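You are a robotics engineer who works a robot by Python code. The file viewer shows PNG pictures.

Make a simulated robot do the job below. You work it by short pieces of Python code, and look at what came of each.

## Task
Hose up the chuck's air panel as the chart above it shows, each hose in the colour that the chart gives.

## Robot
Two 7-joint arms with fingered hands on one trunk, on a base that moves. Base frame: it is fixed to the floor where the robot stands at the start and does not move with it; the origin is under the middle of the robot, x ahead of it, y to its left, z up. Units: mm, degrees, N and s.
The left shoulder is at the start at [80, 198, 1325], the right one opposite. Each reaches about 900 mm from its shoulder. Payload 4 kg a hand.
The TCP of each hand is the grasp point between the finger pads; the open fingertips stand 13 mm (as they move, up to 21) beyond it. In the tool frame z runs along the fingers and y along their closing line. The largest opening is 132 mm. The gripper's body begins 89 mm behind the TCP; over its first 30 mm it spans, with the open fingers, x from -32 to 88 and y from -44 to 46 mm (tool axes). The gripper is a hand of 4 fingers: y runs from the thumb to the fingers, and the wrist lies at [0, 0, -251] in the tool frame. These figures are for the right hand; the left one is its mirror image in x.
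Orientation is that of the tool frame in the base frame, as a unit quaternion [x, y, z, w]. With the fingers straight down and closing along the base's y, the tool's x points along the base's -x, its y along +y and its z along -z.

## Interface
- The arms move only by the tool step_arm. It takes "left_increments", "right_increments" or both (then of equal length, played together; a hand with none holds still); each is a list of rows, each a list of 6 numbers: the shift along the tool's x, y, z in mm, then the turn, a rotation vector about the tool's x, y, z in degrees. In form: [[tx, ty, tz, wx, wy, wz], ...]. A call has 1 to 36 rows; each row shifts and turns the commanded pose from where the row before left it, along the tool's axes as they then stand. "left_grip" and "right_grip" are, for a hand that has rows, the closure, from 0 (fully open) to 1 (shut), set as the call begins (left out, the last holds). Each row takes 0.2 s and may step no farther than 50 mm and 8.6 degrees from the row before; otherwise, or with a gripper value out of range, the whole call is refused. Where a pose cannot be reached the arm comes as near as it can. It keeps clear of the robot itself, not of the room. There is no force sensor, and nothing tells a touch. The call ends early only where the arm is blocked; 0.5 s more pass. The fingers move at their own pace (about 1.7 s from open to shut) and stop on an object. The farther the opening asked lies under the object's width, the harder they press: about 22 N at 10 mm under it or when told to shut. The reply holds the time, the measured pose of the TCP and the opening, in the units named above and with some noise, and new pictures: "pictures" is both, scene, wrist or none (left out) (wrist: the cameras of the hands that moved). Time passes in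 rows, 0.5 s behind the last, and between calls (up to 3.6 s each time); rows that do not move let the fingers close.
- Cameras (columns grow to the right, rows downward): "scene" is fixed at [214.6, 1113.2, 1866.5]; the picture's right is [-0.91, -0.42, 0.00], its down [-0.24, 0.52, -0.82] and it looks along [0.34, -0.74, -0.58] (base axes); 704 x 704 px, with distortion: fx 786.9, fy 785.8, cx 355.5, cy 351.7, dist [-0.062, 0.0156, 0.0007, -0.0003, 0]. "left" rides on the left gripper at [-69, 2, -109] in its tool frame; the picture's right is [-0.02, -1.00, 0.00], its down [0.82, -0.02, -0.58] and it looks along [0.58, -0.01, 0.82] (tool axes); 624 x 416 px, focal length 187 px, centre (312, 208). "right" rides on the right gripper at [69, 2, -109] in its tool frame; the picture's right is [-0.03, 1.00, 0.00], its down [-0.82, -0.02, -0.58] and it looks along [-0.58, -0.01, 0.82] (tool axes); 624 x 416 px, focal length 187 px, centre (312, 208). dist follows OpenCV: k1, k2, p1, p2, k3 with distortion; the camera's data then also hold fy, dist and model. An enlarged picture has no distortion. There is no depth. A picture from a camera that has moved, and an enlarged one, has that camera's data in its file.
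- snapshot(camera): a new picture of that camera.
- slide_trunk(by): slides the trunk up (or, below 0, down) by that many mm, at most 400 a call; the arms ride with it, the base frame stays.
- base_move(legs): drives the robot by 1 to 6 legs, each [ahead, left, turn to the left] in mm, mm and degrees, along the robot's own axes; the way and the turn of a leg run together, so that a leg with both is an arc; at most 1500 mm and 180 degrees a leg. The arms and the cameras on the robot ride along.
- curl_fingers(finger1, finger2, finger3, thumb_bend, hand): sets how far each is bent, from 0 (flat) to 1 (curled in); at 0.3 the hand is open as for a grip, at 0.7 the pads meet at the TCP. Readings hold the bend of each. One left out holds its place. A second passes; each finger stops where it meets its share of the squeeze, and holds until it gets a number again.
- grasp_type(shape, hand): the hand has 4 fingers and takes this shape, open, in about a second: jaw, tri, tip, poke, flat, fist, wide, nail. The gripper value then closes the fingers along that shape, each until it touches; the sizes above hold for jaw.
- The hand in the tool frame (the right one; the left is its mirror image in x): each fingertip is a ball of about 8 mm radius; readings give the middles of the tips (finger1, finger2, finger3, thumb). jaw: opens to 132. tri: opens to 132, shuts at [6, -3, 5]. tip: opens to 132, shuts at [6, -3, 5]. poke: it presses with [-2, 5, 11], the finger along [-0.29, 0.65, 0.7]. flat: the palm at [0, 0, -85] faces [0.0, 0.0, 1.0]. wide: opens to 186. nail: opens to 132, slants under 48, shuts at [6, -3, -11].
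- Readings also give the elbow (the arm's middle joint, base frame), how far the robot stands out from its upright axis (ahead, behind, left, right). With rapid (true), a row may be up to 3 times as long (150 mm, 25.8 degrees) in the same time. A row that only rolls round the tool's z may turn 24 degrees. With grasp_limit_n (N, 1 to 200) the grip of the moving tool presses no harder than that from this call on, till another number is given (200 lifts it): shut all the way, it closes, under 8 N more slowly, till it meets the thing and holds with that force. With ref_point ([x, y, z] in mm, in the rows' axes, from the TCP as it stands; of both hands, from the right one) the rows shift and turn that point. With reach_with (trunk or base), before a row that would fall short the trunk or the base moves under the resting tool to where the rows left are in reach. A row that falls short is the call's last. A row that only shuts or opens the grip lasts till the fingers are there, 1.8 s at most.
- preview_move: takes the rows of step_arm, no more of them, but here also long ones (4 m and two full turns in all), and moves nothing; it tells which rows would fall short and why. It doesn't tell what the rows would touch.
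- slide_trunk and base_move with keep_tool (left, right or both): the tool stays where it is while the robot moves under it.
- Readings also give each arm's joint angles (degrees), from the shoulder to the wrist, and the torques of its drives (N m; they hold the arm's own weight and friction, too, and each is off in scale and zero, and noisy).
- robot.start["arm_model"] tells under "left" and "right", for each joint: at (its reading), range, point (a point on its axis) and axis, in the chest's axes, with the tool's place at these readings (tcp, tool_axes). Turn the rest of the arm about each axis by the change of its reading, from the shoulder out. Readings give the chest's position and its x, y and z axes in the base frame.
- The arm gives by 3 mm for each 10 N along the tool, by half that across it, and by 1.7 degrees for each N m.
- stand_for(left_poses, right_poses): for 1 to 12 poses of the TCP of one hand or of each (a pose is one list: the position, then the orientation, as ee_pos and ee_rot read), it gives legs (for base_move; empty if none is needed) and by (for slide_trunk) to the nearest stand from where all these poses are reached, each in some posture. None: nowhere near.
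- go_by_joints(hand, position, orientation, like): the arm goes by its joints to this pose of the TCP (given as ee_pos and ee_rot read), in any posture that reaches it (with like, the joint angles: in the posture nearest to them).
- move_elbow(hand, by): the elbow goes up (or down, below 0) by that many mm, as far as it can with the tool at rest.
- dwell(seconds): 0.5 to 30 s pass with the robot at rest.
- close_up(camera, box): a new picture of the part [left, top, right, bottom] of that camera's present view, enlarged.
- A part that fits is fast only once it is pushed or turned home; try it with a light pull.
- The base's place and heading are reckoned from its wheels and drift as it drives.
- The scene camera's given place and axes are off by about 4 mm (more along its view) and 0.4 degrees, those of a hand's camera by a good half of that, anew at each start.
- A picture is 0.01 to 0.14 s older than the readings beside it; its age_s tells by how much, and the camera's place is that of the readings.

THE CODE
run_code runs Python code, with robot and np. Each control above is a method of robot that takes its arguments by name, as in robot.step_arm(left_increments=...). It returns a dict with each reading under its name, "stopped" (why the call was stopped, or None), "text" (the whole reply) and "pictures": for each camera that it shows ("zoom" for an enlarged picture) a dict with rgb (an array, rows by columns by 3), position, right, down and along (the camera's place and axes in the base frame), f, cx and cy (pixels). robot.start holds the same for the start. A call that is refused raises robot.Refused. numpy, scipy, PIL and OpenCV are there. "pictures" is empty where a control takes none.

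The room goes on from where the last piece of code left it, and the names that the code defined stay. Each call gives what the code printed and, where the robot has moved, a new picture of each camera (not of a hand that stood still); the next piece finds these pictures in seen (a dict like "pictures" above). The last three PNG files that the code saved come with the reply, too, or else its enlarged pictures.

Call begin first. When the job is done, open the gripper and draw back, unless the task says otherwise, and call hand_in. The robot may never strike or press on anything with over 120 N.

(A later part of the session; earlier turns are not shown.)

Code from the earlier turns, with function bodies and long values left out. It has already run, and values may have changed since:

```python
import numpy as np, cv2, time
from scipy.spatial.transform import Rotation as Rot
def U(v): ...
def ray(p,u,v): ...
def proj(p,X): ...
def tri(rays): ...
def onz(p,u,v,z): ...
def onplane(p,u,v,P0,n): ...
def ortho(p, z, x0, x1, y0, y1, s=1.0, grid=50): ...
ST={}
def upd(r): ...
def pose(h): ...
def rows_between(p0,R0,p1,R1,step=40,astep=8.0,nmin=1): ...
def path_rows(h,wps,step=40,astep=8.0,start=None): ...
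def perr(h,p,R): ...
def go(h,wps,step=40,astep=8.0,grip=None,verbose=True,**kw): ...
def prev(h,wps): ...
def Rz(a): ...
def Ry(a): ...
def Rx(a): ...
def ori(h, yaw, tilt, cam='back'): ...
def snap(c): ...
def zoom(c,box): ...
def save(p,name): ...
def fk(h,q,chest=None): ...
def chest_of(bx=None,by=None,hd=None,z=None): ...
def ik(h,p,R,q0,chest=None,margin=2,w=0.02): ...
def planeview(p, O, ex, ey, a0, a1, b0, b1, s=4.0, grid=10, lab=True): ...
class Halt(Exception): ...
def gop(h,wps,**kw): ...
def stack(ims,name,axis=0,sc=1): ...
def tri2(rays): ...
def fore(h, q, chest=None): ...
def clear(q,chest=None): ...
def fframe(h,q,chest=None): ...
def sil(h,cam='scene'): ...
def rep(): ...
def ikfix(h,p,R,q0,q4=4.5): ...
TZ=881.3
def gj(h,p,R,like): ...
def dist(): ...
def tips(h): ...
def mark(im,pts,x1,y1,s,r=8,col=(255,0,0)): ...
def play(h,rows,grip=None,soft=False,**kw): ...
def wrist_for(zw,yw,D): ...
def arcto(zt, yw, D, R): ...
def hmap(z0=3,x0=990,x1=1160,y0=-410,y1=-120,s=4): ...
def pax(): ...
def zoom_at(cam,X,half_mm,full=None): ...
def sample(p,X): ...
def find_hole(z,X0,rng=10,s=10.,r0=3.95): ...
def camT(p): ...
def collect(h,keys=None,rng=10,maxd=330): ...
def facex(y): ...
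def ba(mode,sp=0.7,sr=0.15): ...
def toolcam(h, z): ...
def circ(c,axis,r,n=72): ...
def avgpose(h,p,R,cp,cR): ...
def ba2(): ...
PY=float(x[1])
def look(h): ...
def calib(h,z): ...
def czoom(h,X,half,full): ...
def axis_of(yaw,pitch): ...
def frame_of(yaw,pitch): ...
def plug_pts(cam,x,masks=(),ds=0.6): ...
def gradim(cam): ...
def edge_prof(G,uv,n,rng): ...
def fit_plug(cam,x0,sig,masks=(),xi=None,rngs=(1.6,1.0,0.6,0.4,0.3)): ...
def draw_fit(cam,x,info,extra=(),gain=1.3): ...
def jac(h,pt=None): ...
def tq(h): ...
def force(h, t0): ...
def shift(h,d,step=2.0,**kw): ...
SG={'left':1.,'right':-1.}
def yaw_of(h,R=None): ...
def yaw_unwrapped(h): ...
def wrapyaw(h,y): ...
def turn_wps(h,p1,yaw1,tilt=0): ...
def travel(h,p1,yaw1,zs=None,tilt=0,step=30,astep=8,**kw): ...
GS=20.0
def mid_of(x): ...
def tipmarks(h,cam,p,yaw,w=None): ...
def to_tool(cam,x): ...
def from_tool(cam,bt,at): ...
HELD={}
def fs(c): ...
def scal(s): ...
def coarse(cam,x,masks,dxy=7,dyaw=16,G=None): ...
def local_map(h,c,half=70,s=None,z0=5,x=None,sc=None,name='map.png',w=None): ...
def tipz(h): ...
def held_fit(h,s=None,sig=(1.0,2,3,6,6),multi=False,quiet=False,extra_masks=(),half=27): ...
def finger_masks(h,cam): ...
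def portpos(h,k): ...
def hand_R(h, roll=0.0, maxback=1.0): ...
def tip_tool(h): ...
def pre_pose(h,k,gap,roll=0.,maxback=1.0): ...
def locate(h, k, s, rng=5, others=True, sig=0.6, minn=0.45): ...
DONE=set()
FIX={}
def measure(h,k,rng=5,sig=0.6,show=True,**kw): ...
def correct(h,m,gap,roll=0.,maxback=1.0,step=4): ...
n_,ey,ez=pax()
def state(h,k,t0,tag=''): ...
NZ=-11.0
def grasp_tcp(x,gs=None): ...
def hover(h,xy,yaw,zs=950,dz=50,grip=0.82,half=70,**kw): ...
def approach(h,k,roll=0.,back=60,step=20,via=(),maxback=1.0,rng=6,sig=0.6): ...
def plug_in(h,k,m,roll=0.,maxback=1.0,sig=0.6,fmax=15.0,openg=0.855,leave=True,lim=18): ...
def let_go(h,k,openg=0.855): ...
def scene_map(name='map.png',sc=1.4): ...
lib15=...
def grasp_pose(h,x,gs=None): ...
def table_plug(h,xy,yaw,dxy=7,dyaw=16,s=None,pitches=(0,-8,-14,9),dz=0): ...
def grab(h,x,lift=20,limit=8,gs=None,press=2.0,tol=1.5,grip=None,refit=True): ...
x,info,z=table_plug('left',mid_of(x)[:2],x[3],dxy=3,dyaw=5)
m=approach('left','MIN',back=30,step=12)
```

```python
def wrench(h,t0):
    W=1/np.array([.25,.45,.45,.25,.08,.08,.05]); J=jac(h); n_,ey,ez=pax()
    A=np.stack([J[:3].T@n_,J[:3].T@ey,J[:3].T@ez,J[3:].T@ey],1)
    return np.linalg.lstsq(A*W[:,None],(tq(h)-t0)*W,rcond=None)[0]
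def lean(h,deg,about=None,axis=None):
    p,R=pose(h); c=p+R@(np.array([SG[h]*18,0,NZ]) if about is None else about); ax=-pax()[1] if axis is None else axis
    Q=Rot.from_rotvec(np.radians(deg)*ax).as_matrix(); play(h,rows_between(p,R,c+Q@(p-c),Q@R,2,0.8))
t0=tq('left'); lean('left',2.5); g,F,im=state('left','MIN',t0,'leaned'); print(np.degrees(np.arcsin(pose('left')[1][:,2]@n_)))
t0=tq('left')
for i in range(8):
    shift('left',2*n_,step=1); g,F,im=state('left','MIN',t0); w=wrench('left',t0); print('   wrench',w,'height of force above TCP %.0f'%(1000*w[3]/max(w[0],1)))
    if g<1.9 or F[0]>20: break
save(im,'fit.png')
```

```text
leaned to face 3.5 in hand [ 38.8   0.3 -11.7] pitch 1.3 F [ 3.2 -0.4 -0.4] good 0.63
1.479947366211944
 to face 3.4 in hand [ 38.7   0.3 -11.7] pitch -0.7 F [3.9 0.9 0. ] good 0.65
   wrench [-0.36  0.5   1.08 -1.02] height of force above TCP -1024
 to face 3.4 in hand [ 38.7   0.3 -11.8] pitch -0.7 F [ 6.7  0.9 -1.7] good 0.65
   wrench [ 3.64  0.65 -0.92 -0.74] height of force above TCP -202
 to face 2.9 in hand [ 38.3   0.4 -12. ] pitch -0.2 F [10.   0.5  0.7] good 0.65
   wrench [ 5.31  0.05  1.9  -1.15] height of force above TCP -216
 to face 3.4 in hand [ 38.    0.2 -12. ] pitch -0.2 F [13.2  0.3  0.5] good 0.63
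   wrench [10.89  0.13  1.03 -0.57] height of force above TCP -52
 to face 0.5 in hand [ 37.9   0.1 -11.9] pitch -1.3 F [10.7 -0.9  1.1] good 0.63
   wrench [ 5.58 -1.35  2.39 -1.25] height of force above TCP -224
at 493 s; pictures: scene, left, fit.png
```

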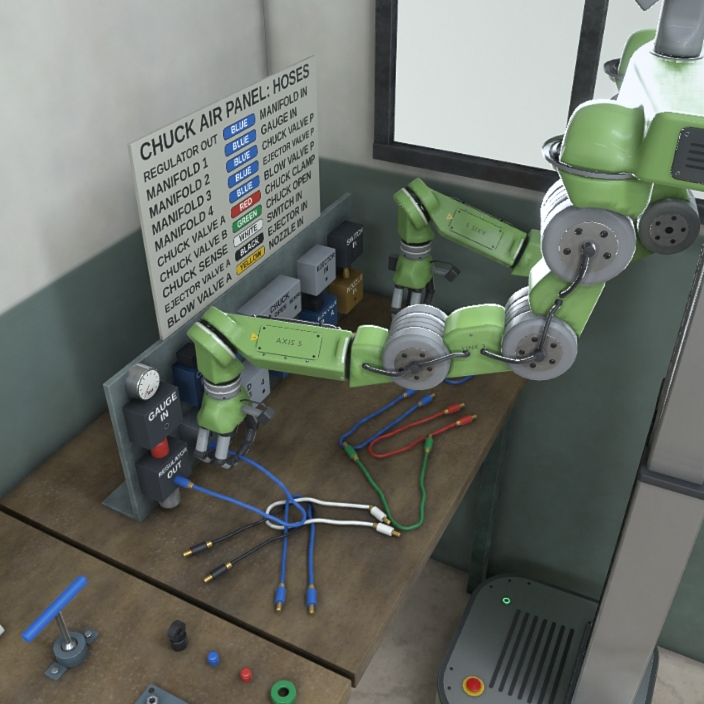

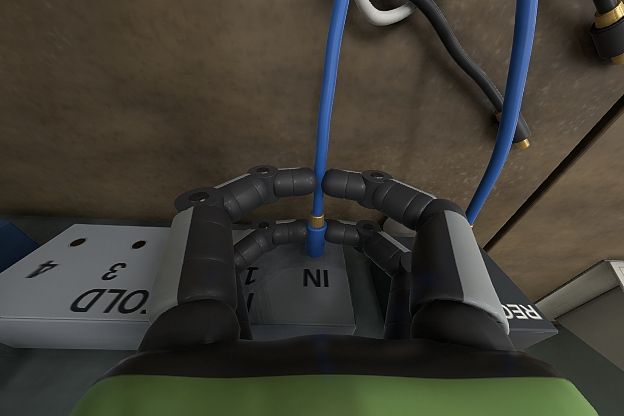

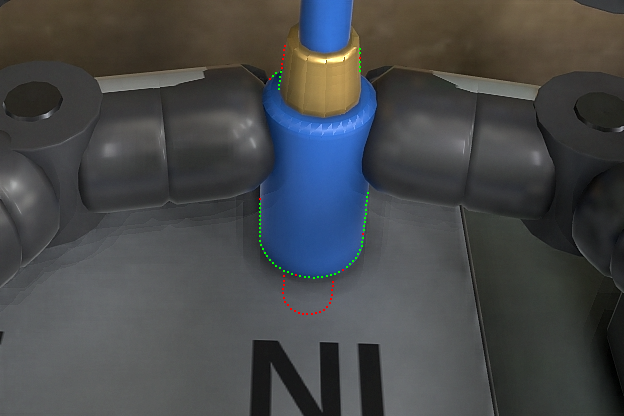

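```python
lib16 = r'''
def tilt_of(h): return np.degrees(np.arcsin(pose(h)[1][:,2]@pax()[0]))
def plug_in(h,k,m,roll=0.,maxback=0.0,sig=0.6,openg=0.855,leave=True,lim=18):
    n_,ey,ez=pax(); ims=[m['im']]
    def fail(t): stack(ims,'fit.png',1); raise Halt(t)
    if not m['ok']: fail('not seen')
    correct(h,m,9,roll,maxback); m=measure(h,k,sig=sig); ims[0]=m['im']
    if not m['ok']: fail('not seen at 9')
    if abs(m['x'][4])>6.5 or abs(m['x'][3]-PY)>4: fail('plug askew')
    for it in range(2):
        if np.hypot(*m['e'][1:])>1.2:
            correct(h,m,8,roll,maxback); m=measure(h,k,sig=sig); ims[0]=m['im']
    e=m['e']; FIX[k]=portpos(h,k)+n_*((m['H']-portpos(h,k))@n_)*0.5
    shift(h,e[1]*ey+e[2]*ez+(e[0]-3)*n_,step=2.5); t0=tq(h); T0[h]=t0
    shift(h,10*n_,step=1.5); g,F,im=state(h,k,t0,'entered')
    if g>11.8: ims.append(im); shift(h,-12*n_); fail('missed the hole')
    t=tilt_of(h)
    if t<2: lean(h,2.5-t)
    shift(h,5*n_,step=1.5,grip=1.0,grasp_limit_n=lim); g,F,im=state(h,k,t0,'in')
    if g>9.5: ims.append(im); shift(h,-17*n_); fail('stuck')
    finish(h,k,t0,g,F,ims,openg,leave)
T0={}
def finish(h,k,t0,g,F,ims,openg=0.855,leave=True,fmax=22):
    n_,ey,ez=pax()
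    def fail(t): stack(ims,'fit.png',1); raise Halt(t)
    for i in range(12):
        was=g; shift(h,(3 if F[0]<8 else 2)*n_,step=1.5); g,F,im=state(h,k,t0,'push')
        if (g<1.9 and was<1.9 and F[0]>11) or F[0]>fmax: break
    ims.append(im); gh=g
    shift(h,-0.45*F[0]*n_); g,F,im=state(h,k,t0,'ease')
    for i in range(8):
        if F[0]<-3.2 or g>gh+2: break
        shift(h,-min(2.5,max(1.0,(F[0]+4.2)/1.9))*n_); g,F,im=state(h,k,t0,'pull')
    held=g<gh+1.5 and F[0]<-3.2 and gh<2.0
    shift(h,np.clip(-F[0]/1.7,0,3.5)*n_-np.clip(F[2]/4,-1,1)*ez); g,F,im=state(h,k,t0,'rest')
    if not held: ims.append(im); fail('not fast')
    DONE.add(k)
    if leave: ims.append(let_go(h,k,openg))
    stack(ims,'fit.png',1)
def approach(h,k,roll=0.,back=40,step=15,via=(),maxback=0.0,rng=6,sig=0.6):
    p,R=pre_pose(h,k,22,roll,maxback); p1=p-back*pax()[0]
    w=list(via)
    if not w and abs(wrapyaw(h,yaw_of(h))-PY)>60: w=turn_wps(h,p1,PY)[:-1]
    gop(h,w+[(p1,R),(p,R)],step=step,astep=6,verbose=False)
    m=measure(h,k,rng=rng,sig=sig); save(m['im'],'fit.png'); return m
'''
open('lib16.py','w').write(lib16); exec(lib16)
finish('left','MIN',t0,g,F,[im])
travel('left',[720,200,1010],0); _=scene_map()
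```

```text
push to face 0.6 in hand [ 37.7   0.2 -11.9] pitch -1.7 F [12.4  0.1  1.1] good 0.61
ease to face 0.9 in hand [ 37.9   0.3 -11.8] pitch -2.7 F [3.4 0.2 1.9] good 0.62
pull to face 0.8 in hand [ 38.1   0.3 -11.6] pitch -2.8 F [-0.8 -1.1  2.7] good 0.63
pull to face -0.1 in hand [ 38.3   0.2 -11.1] pitch -3.7 F [-3.8 -1.2  2.2] good 0.66
rest to face -0.5 in hand [ 38.5   0.2 -11.1] pitch -3.6 F [-1.  -0.7  0.8] good 0.62
seated MIN [ 0.8  0.6 -0.4  1.4 -1. ] 0.66
at 502 s; pictures: scene, left, fit.png, map.png
```

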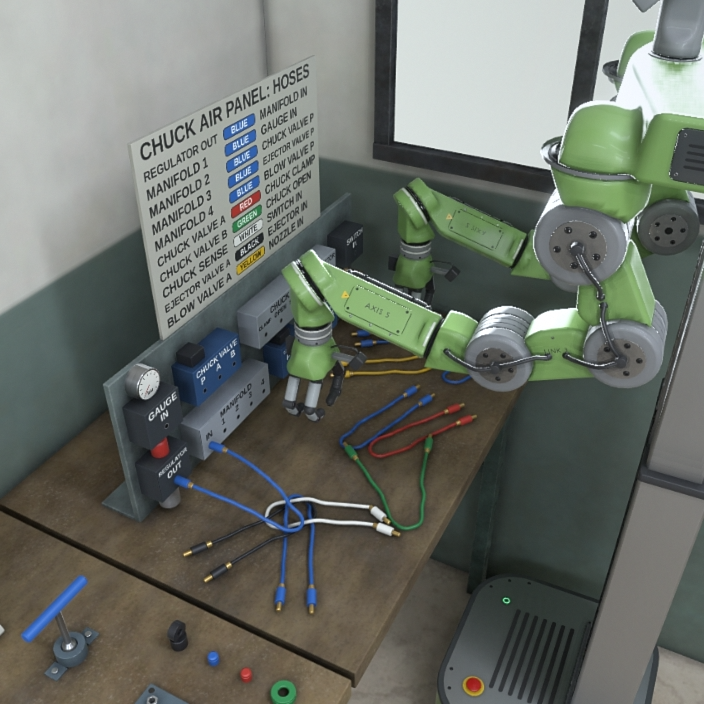

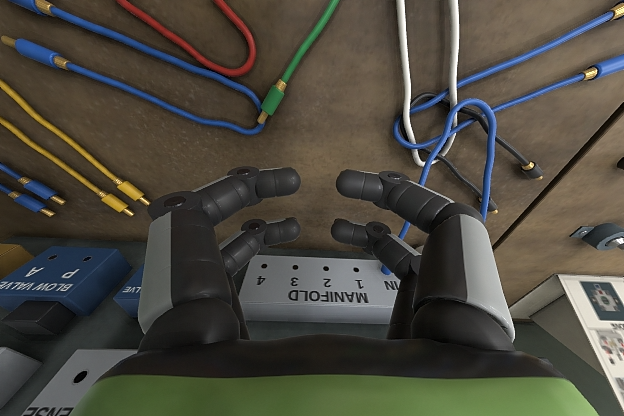

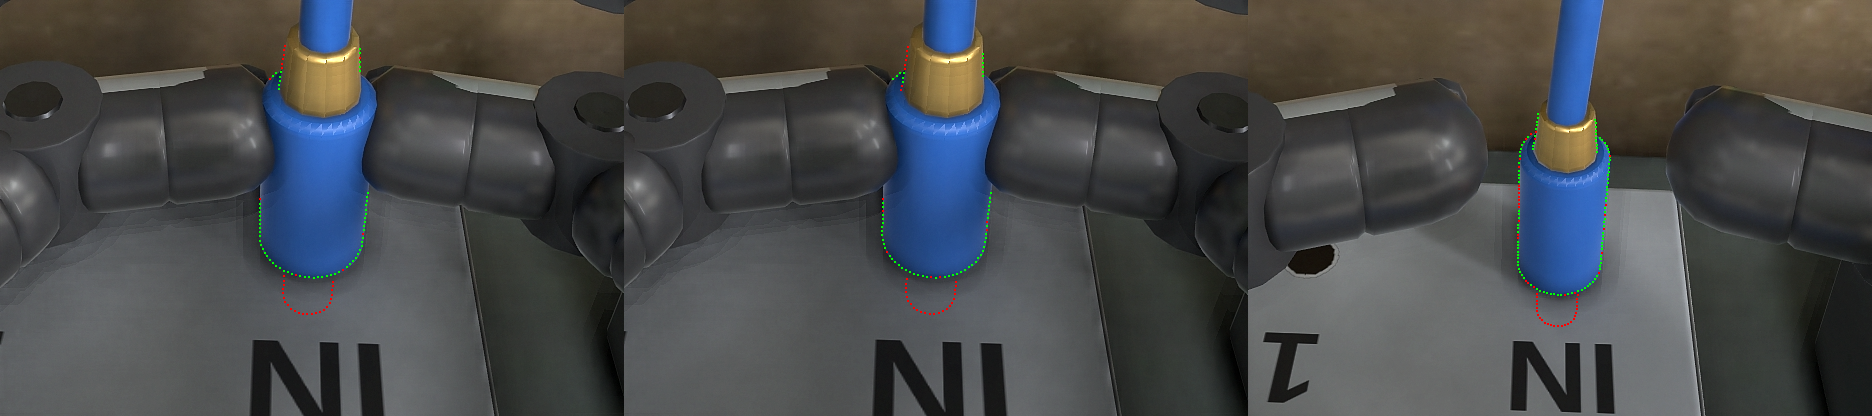

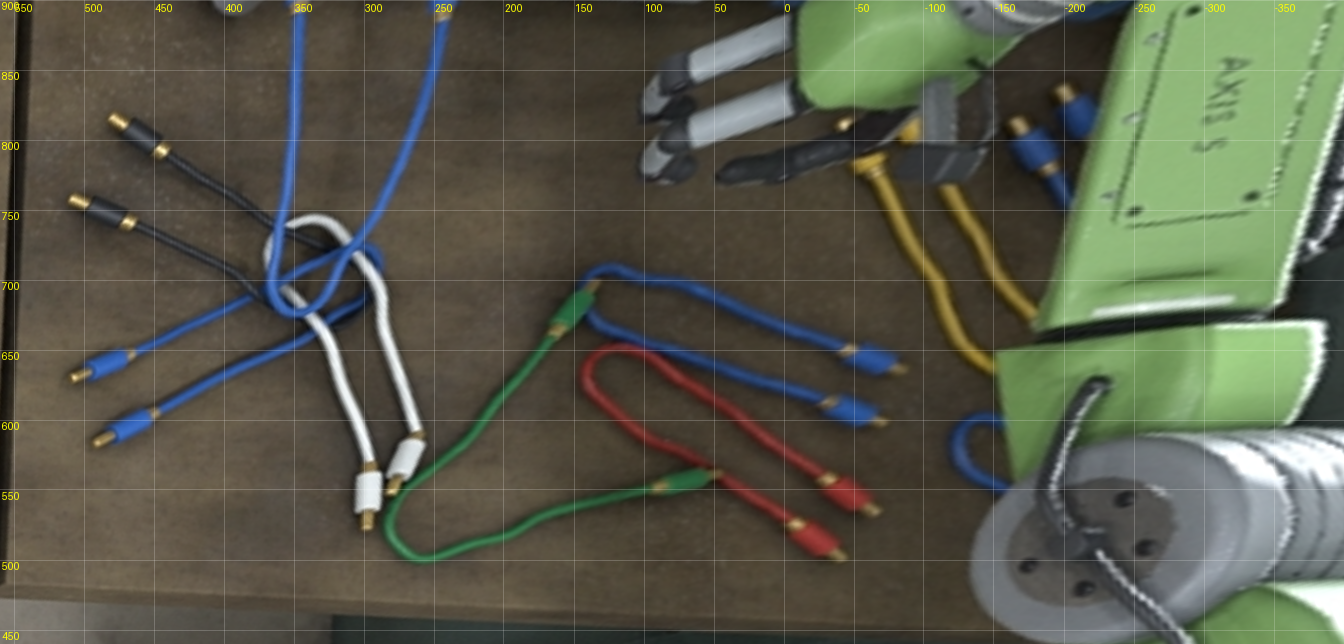

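```python
travel('left',[730,380,1010],30)
s=look('left'); a=local_map('left',(700,335),half=60,s=s,name=None,z0=8)
travel('left',[680,420,1000],100)
s=look('left'); b=local_map('left',(700,335),half=60,s=s,name=None,z0=8)
_=stack([a,b],'map.png',1)
```

```text
at 506 s; pictures: scene, left, map.png
```

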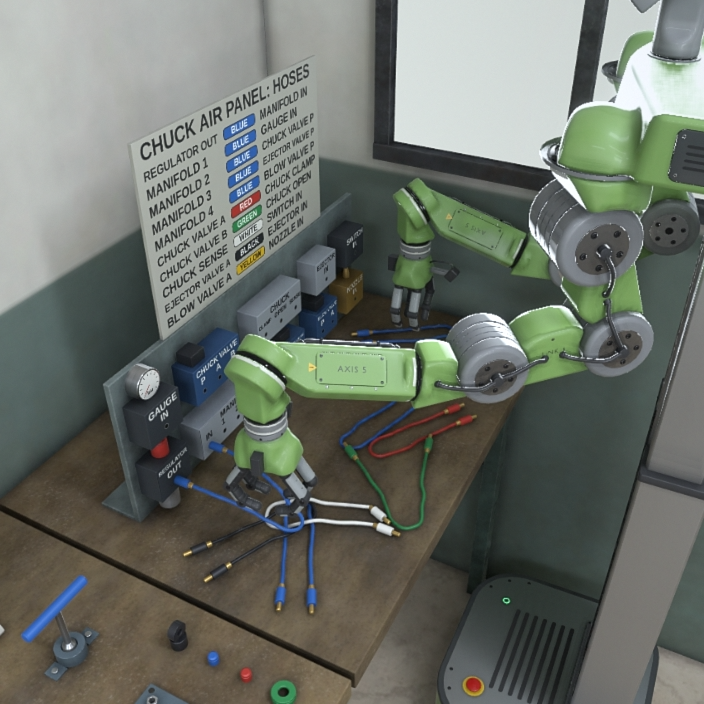

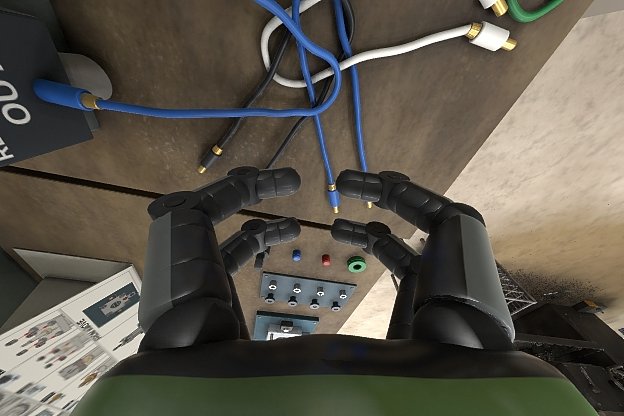

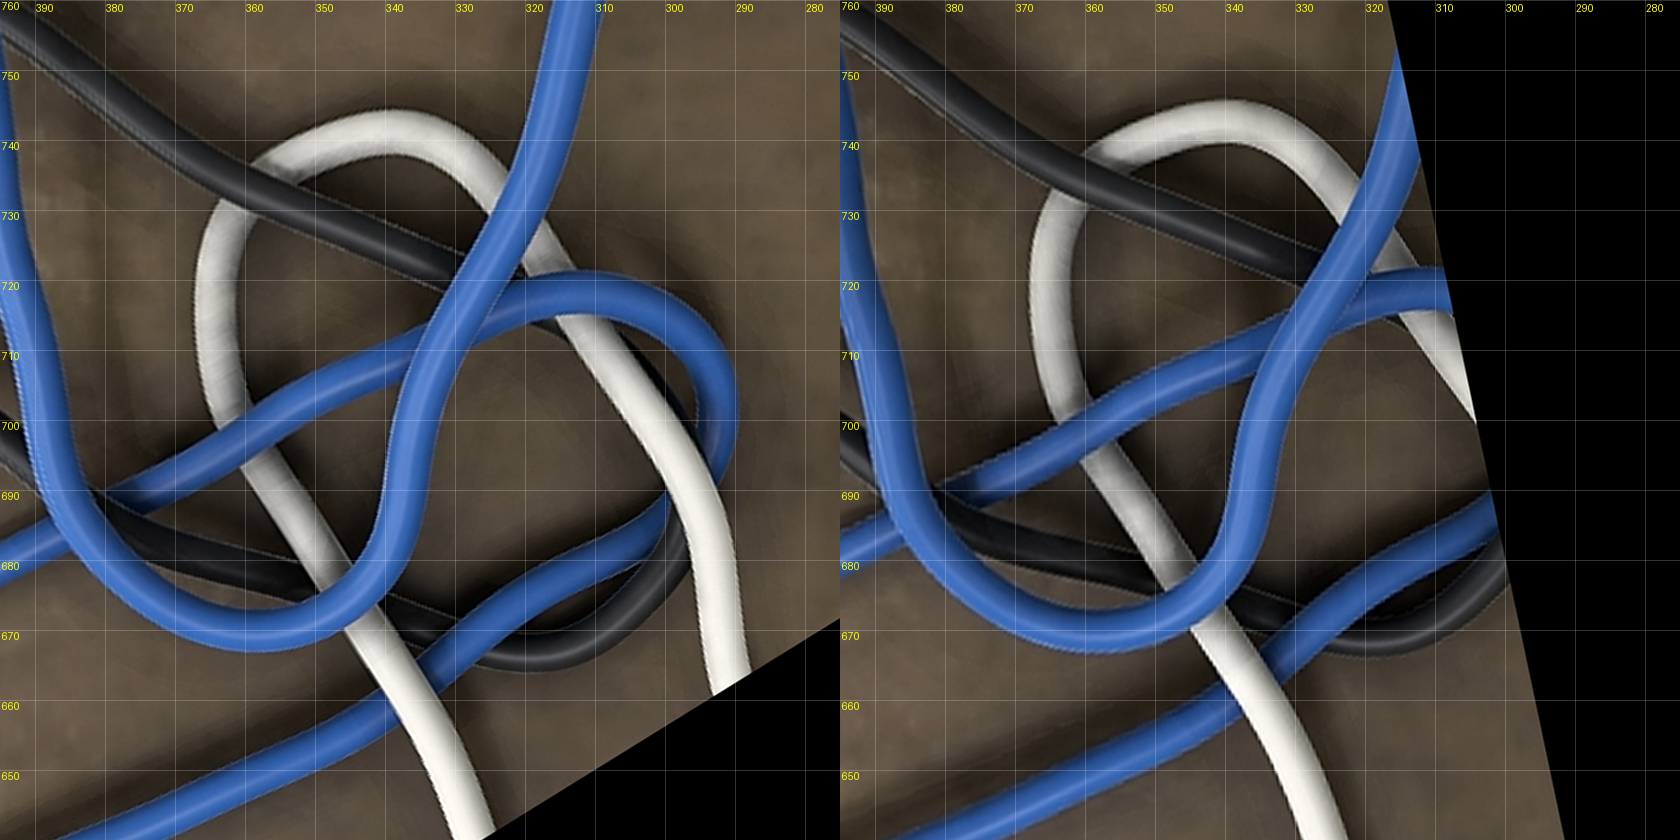

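```python
x,info=hover('left',(751,482),68,zs=990)
```

```text
plug [752.79 496.88 888.09  60.91  -8.1 ] good 0.71
at 508 s; pictures: scene, left, map.png
```

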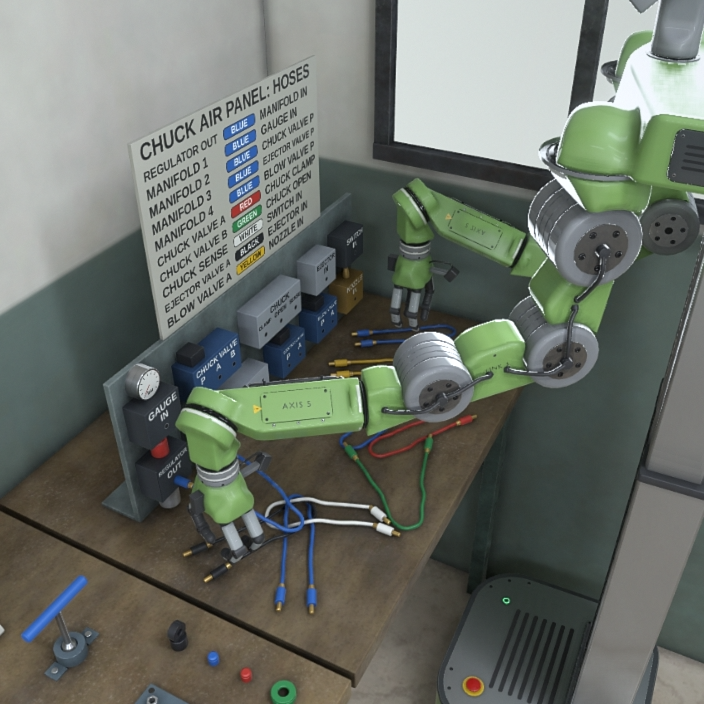

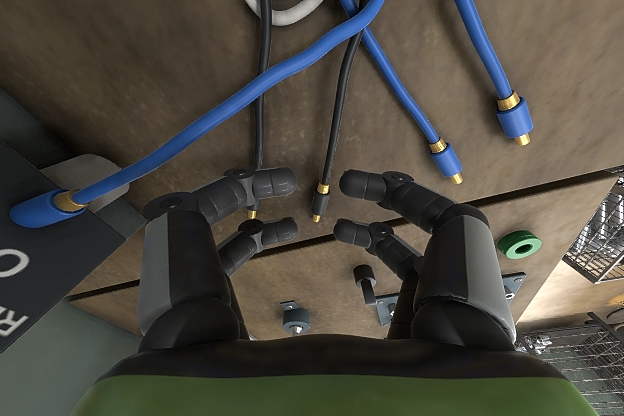

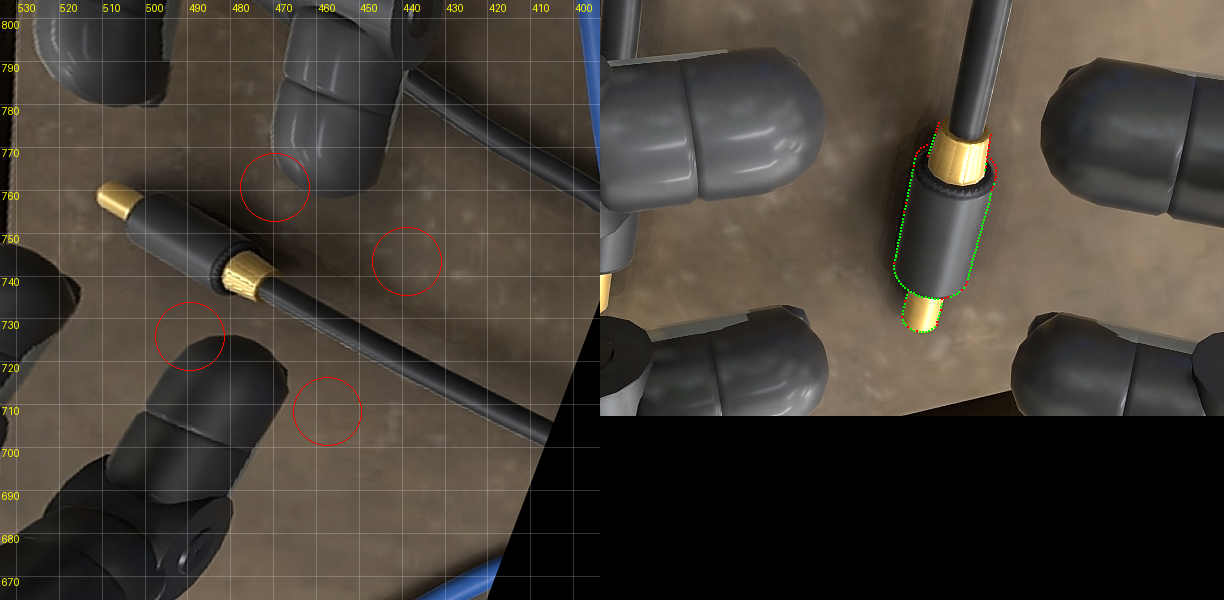

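```python
grab('left',x,limit=12)
gop('left',[([715,490,980],ori('left',61,10)),([700,490,1080],ori('left',55,30))],step=12,astep=4); held_fit('left')
z=zoom('scene',[150,400,420,670])
```

```text
refit [752.1  497.77 887.81  61.02  -8.06] 0.72
down [ 0.61 -2.01 -1.36] F [ 0.1  0.5 -1.2]
held: shoulder [ 38.28   0.12 -13.84] yaw -1.4 pitch 2.3 good 0.69 tips [  8.1  11.7 -13.4  -9.8]
held: shoulder [ 39.43   0.03 -12.89] yaw -1.5 pitch 2.7 good 0.76 tips [  8.1  11.7 -13.4  -9.8]
[[-17.3, 8.1, -10.2], [18.0, 11.7, -11.9], [18.2, -13.4, -10.4], [-18.2, -9.8, -10.7]]
left at [ 700.6  490.1 1081.6] err [0.6 0.1 1.6] [-0.26  0.26 -0.32] w 4.7 q [35.5, -31.2, 81.6, 64.7, 23.4, -105.0, -39.0]
held: shoulder [ 39.25   0.04 -12.88] yaw -1.7 pitch 1.9 good 0.68 tips [  8.1  11.7 -13.4  -9.8]
at 519 s; pictures: scene, left, fit.png
```

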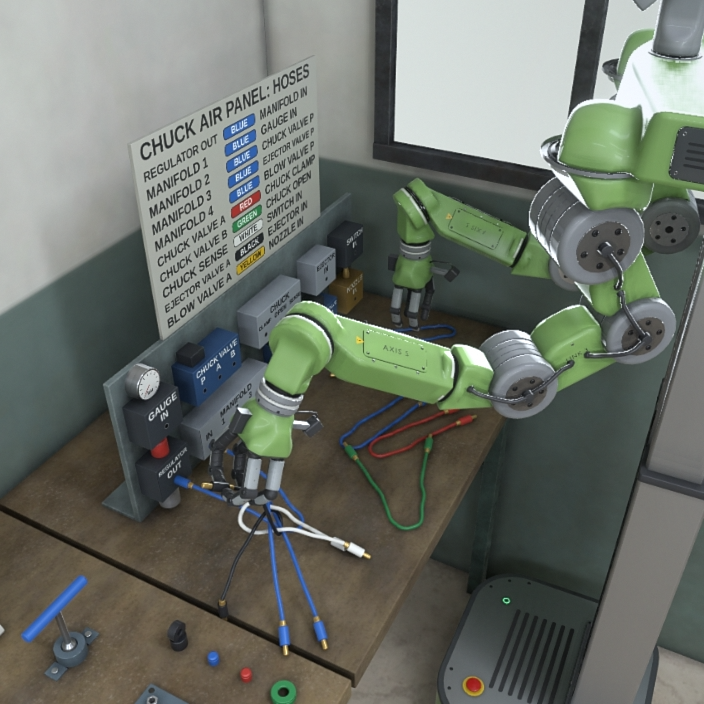

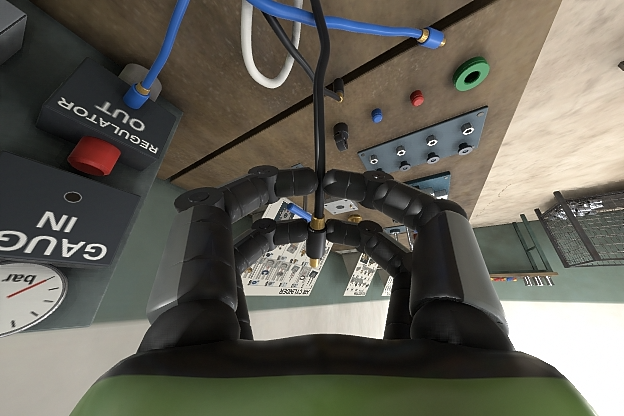

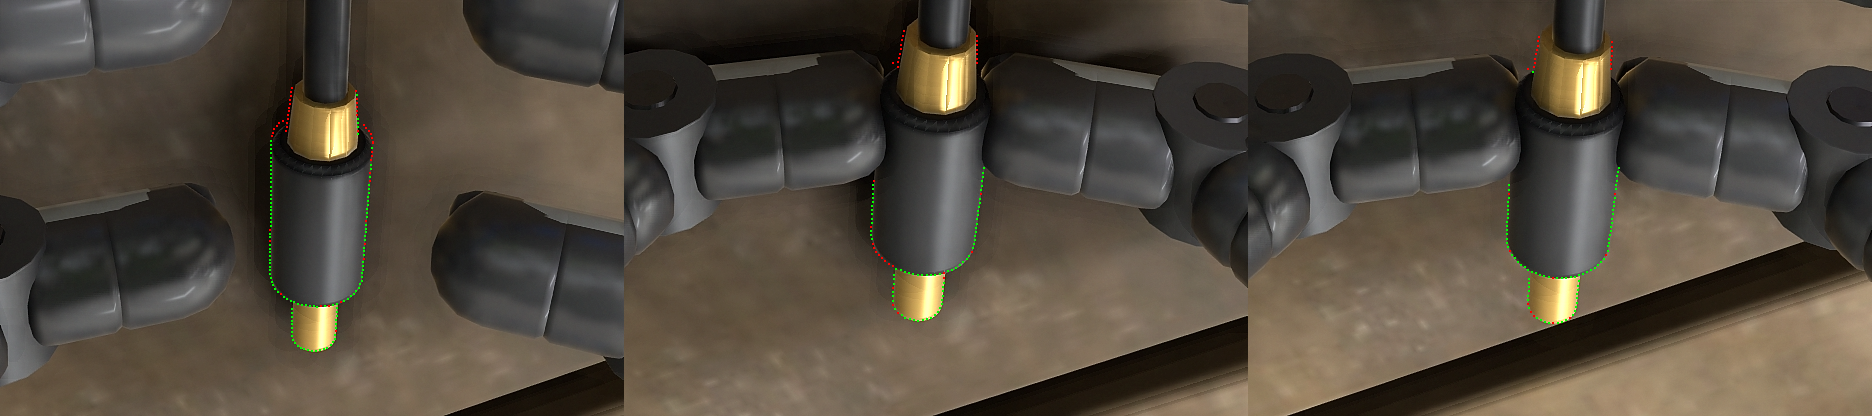

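```python
gop('left',[([730,480,1200],ori('left',40,50))],step=10,astep=3); held_fit('left')
z=zoom('scene',[120,370,420,670])
```

```text
left at [ 727.7  481.6 1199. ] err [-2.3  1.6 -1. ] [ 0.28 -0.46  0.2 ] w 4.6 q [35.7, -38.9, 82.6, 84.4, 23.9, -92.8, -58.2]
held: shoulder [ 39.08   0.02 -12.92] yaw -2.0 pitch 1.7 good 0.8 tips [  8.1  11.7 -13.4  -9.8]
at 524 s; pictures: scene, left, 978_zoom.png, 979_zoom.png
```

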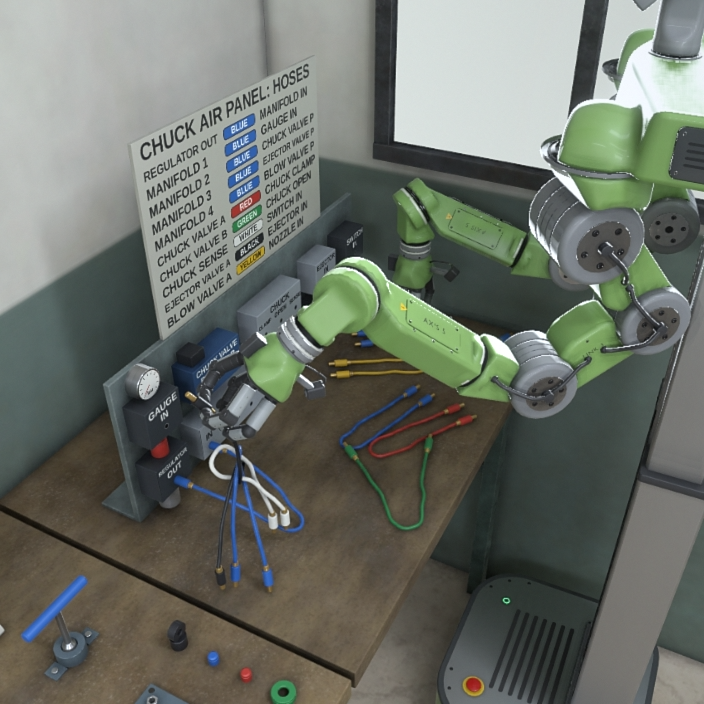

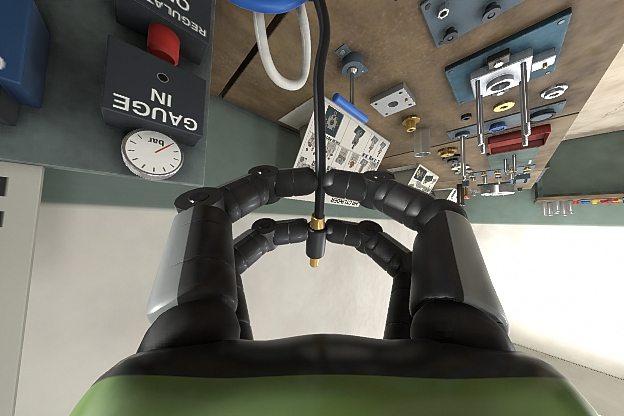

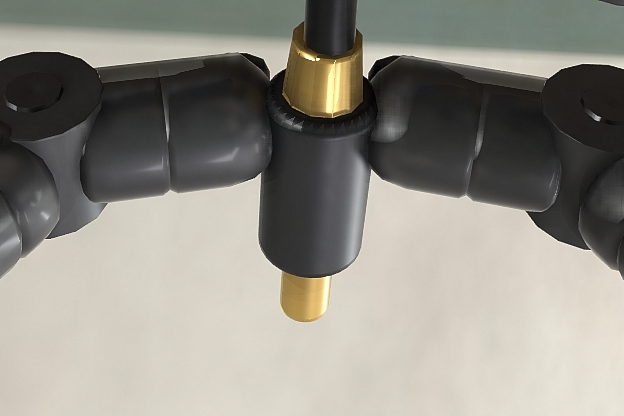

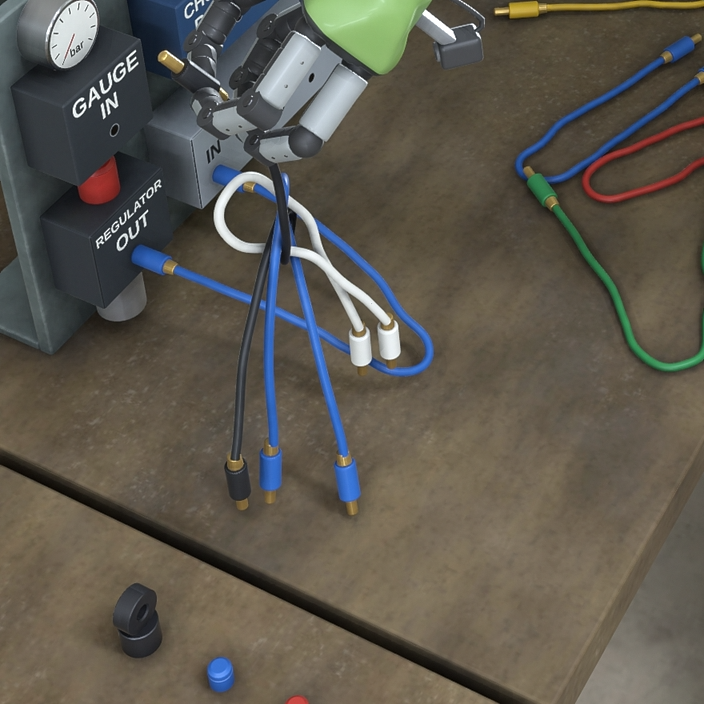

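```python
upd(robot.grasp_type(shape='nail',hand='right'))
gop('right',[([690,0,1050],ori('right',30,20)),([650,270,1080],ori('right',75,55))],step=25,grip=0.3)
s=look('right'); z1=czoom('right',[700,465,1100],90,s); z2=czoom('right',[700,465,1030],190,s)
_=stack([cv2.resize(z1['rgb'][::-1,::-1],None,fx=2,fy=2),cv2.resize(z2['rgb'][::-1,::-1],None,fx=2,fy=2)],'two.png')
```

```text
right hand would fall short: row 5 (row 5: joint 5 at its end (1 is at the shoulder); short by 87.0 mm and 18.0 degrees; another posture of the arm reaches the last pose; with reach_with the robot looks for a place from which the rows are in reach)
right fingertips at the last pose, as now bent (base frame): [[578.0, 282.0, 1064.0], [584.0, 302.0, 1094.0], [725.0, 264.0, 1094.0], [720.0, 244.0, 1064.0]]
Traceback (most recent call last):
  File "code105", line 3, in <module>
    gop('right',[([690,0,1050],ori('right',30,20)),([650,270,1080],ori('right',75,55))],step=25,grip=0.3)
    ~~~^^^^^^^^^^^^^^^^^^^^^^^^^^^^^^^^^^^^^^^^^^^^^^^^^^^^^^^^^^^^^^^^^^^^^^^^^^^^^^^^^^^^^^^^^^^^^^^^^^
Halt: preview
at 526 s; pictures: scene, right
```

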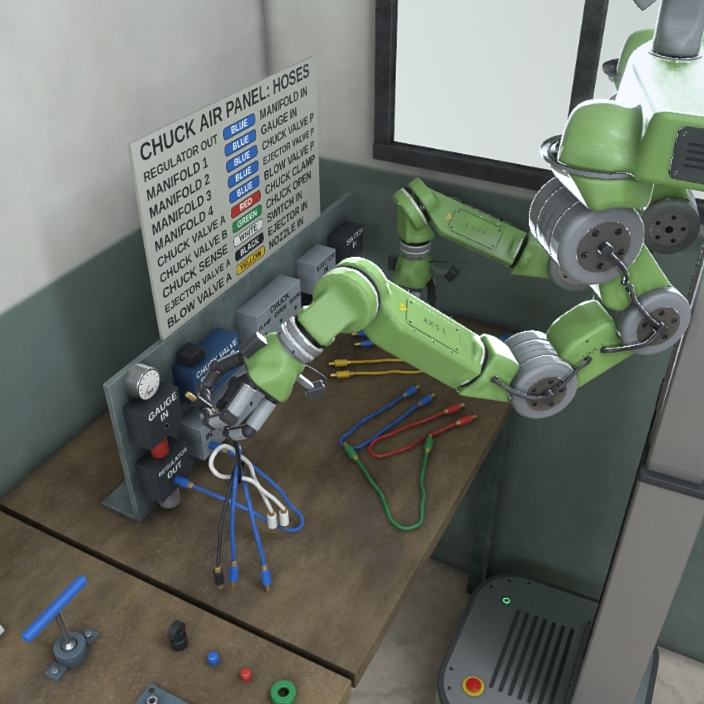

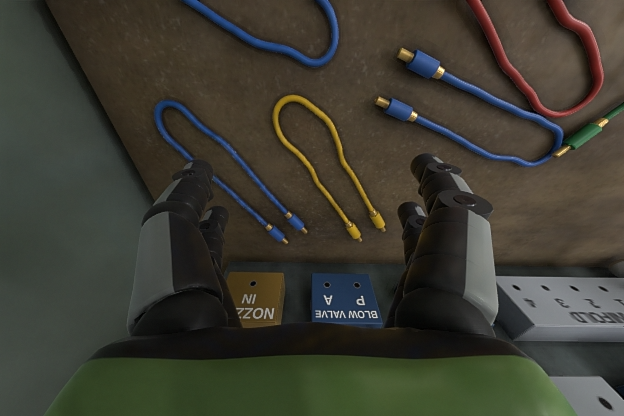

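```python
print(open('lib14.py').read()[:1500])
import inspect
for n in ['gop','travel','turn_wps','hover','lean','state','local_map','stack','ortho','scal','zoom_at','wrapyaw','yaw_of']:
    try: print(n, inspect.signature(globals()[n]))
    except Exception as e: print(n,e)
s=snap('scene'); save(s,'a.png')
c=proj(s,np.array([700,465,1050.])); print(c)
z=zoom('scene',[c[0]-140,c[1]-140,c[0]+140,c[1]+140]); save(z,'b.png')
l=look('left'); save(l,'c.png')
print(pose('left'),pose('right'),ST['chest position'])
```

```text
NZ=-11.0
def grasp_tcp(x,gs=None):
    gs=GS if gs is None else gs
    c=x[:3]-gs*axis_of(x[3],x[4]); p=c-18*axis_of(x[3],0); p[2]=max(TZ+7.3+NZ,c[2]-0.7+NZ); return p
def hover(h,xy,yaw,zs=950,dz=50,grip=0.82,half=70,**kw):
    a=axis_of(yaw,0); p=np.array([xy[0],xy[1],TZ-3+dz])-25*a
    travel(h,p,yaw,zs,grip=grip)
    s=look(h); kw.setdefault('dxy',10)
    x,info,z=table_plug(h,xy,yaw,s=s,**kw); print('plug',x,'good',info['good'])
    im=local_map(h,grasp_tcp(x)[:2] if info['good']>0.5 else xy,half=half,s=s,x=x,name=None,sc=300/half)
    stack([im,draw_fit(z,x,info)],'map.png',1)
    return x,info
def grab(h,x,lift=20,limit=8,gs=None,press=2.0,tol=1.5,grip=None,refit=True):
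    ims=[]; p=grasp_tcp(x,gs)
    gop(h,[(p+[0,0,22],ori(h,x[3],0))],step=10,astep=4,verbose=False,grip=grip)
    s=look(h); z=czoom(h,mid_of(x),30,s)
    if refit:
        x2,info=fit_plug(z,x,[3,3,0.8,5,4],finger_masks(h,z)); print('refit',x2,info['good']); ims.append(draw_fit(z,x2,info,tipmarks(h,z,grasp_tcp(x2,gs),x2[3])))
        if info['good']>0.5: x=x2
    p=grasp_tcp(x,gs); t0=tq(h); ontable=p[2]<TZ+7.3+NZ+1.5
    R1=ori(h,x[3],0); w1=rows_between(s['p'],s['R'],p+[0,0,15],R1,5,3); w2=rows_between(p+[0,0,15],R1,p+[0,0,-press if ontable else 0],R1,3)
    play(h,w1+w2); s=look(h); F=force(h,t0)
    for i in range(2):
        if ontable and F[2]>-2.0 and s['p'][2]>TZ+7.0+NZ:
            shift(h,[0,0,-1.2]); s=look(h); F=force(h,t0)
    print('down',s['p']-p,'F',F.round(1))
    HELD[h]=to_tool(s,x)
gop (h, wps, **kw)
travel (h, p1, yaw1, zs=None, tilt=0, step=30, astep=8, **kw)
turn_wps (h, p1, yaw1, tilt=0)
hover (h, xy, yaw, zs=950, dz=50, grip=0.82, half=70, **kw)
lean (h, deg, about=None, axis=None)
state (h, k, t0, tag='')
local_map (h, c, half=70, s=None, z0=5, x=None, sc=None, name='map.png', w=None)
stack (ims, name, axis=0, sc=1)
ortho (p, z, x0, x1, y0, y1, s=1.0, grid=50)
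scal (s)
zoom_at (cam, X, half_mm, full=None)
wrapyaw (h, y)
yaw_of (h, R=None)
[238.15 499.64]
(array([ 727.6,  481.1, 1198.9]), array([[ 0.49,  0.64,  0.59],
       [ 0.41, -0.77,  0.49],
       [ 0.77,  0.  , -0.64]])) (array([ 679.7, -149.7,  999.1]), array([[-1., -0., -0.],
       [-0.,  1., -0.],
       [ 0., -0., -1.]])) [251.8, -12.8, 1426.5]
at 526 s; pictures: a.png, b.png, c.png
```

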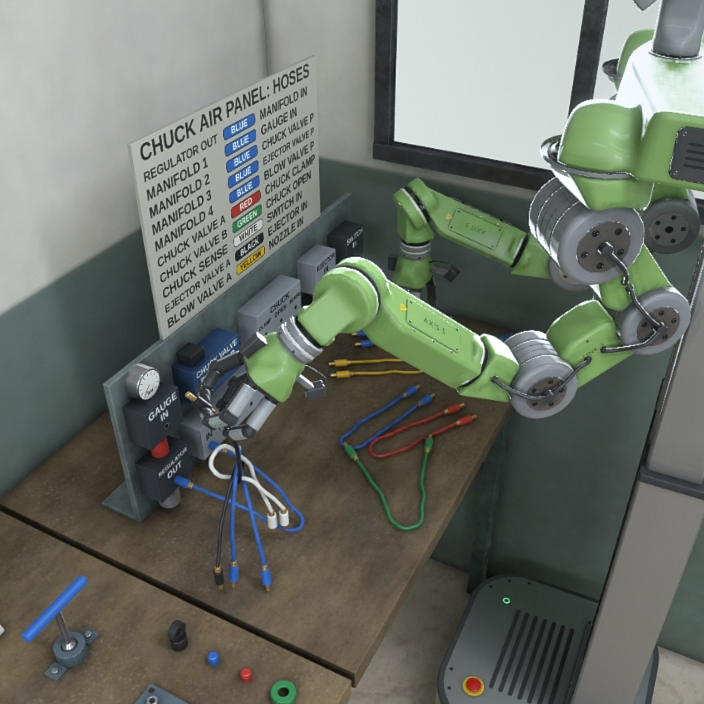

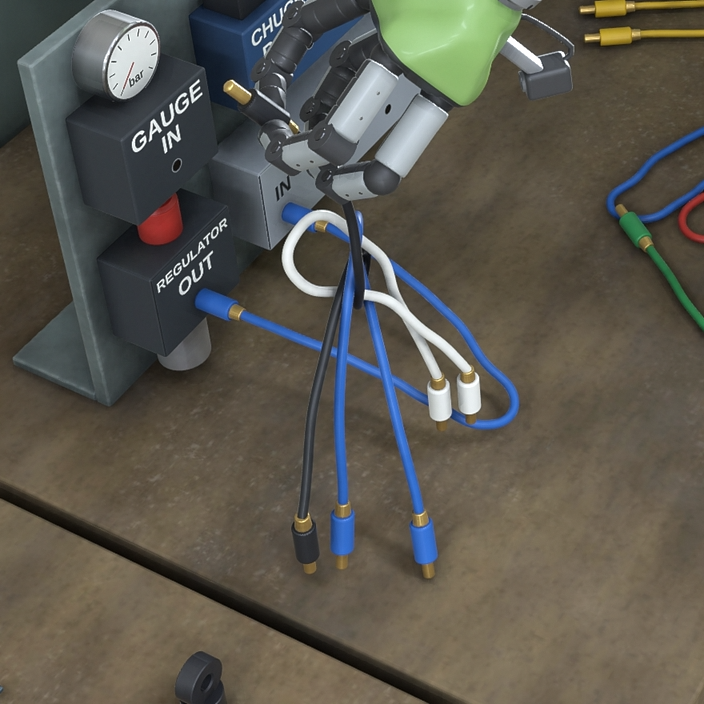

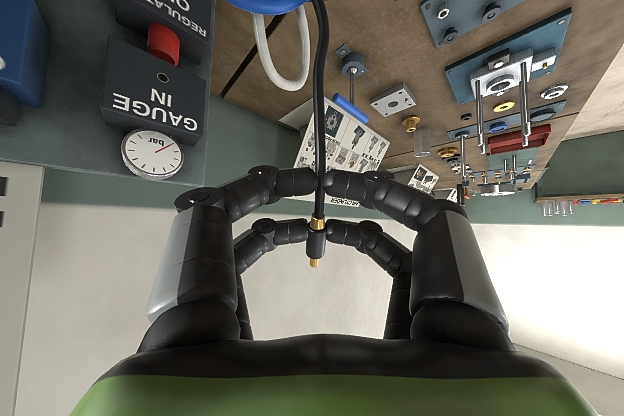

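```python
print(ST['left_elbow'] if 'left_elbow' in ST else [k for k in ST])
_,_,pts=fk('left',ST['left_joint angles']); print(pts)
for P,yw,tl in [((660,230,1020),60,25),((660,230,1020),50,15),((680,250,1010),70,15),((660,250,1010),45,30),((640,260,1000),40,20)]:
    print(P,yw,tl,prev('right',[(np.array([680,50,1020.]),ori('right',yw/2,tl/2)),(np.array(P,float),ori('right',yw,tl))])[:200])
```

```text
[364.3, 201.3, 1203.3]
[[ 332.29  183.19 1526.66]
 [ 332.33  183.24 1426.56]
 [ 245.81  122.5  1296.13]
 [ 361.92  203.96 1199.27]
 [ 443.    260.97 1231.14]
 [ 576.65  354.77 1359.1 ]
 [ 618.02  389.51 1314.59]]
(660, 230, 1020) 60 25 every row is in reach
right fingertips at the last pose, as now bent (base frame): [[590.0, 253.0, 1010.0], [606.0, 281.0, 1025.0], [733.0, 208.0, 1025.0], [718.0, 180.0, 1008.0]]
(660, 230, 1020) 50 15 every row is in reach
right fingertips at the last pose, as now bent (base frame): [[594.0, 264.0, 1012.0], [616.0, 290.0, 1022.0], [728.0, 196.0, 1021.0], [707.0, 169.0, 1011.0]]
(680, 250, 1010) 70 15 every row is in reach
right fingertips at the last pose, as now bent (base frame): [[606.0, 259.0, 1002.0], [618.0, 292.0, 1012.0], [755.0, 242.0, 1012.0], [744.0, 209.0, 1001.0]]
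(660, 250, 1010) 45 30 every row is in reach
right fingertips at the last pose, as now bent (base frame): [[599.0, 292.0, 999.0], [621.0, 313.0, 1017.0], [725.0, 210.0, 1016.0], [704.0, 188.0, 997.0]]
(640, 260, 1000) 40 20 every row is in reach
right fingertips at the last pose, as now bent (base frame): [[582.0, 305.0, 991.0], [608.0, 327.0, 1004.0], [702.0, 215.0, 1003.0], [677.0, 193.0, 990.0]]
at 526 s; pictures: scene
```

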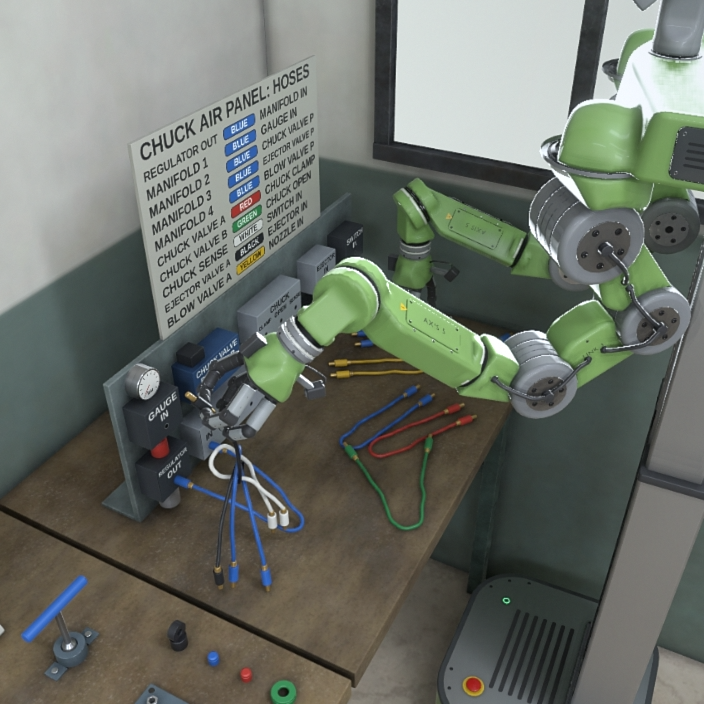

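```python
gop('right',[(np.array([680,50,1020.]),ori('right',30,12)),(np.array([670,240,1030.]),ori('right',60,28))],step=25,astep=5)
r=look('right'); save(r,'a.png')
z=czoom('right',np.array([700,465,1090.]),70,r); save(z,'b.png')
s=snap('scene'); c=proj(s,np.array([700,465,1100.])); z2=zoom('scene',[c[0]-55,c[1]-55,c[0]+55,c[1]+55]); save(z2,'c.png')
```

```text
right at [ 669.5  238.8 1031.9] err [-0.5 -1.2  1.9] [ 0.28 -0.07  0.18] w 131.4 q [-51.6, -0.1, 47.7, 64.4, 153.2, 101.1, 50.2]
at 531 s; pictures: scene, right, a.png, b.png, c.png
```

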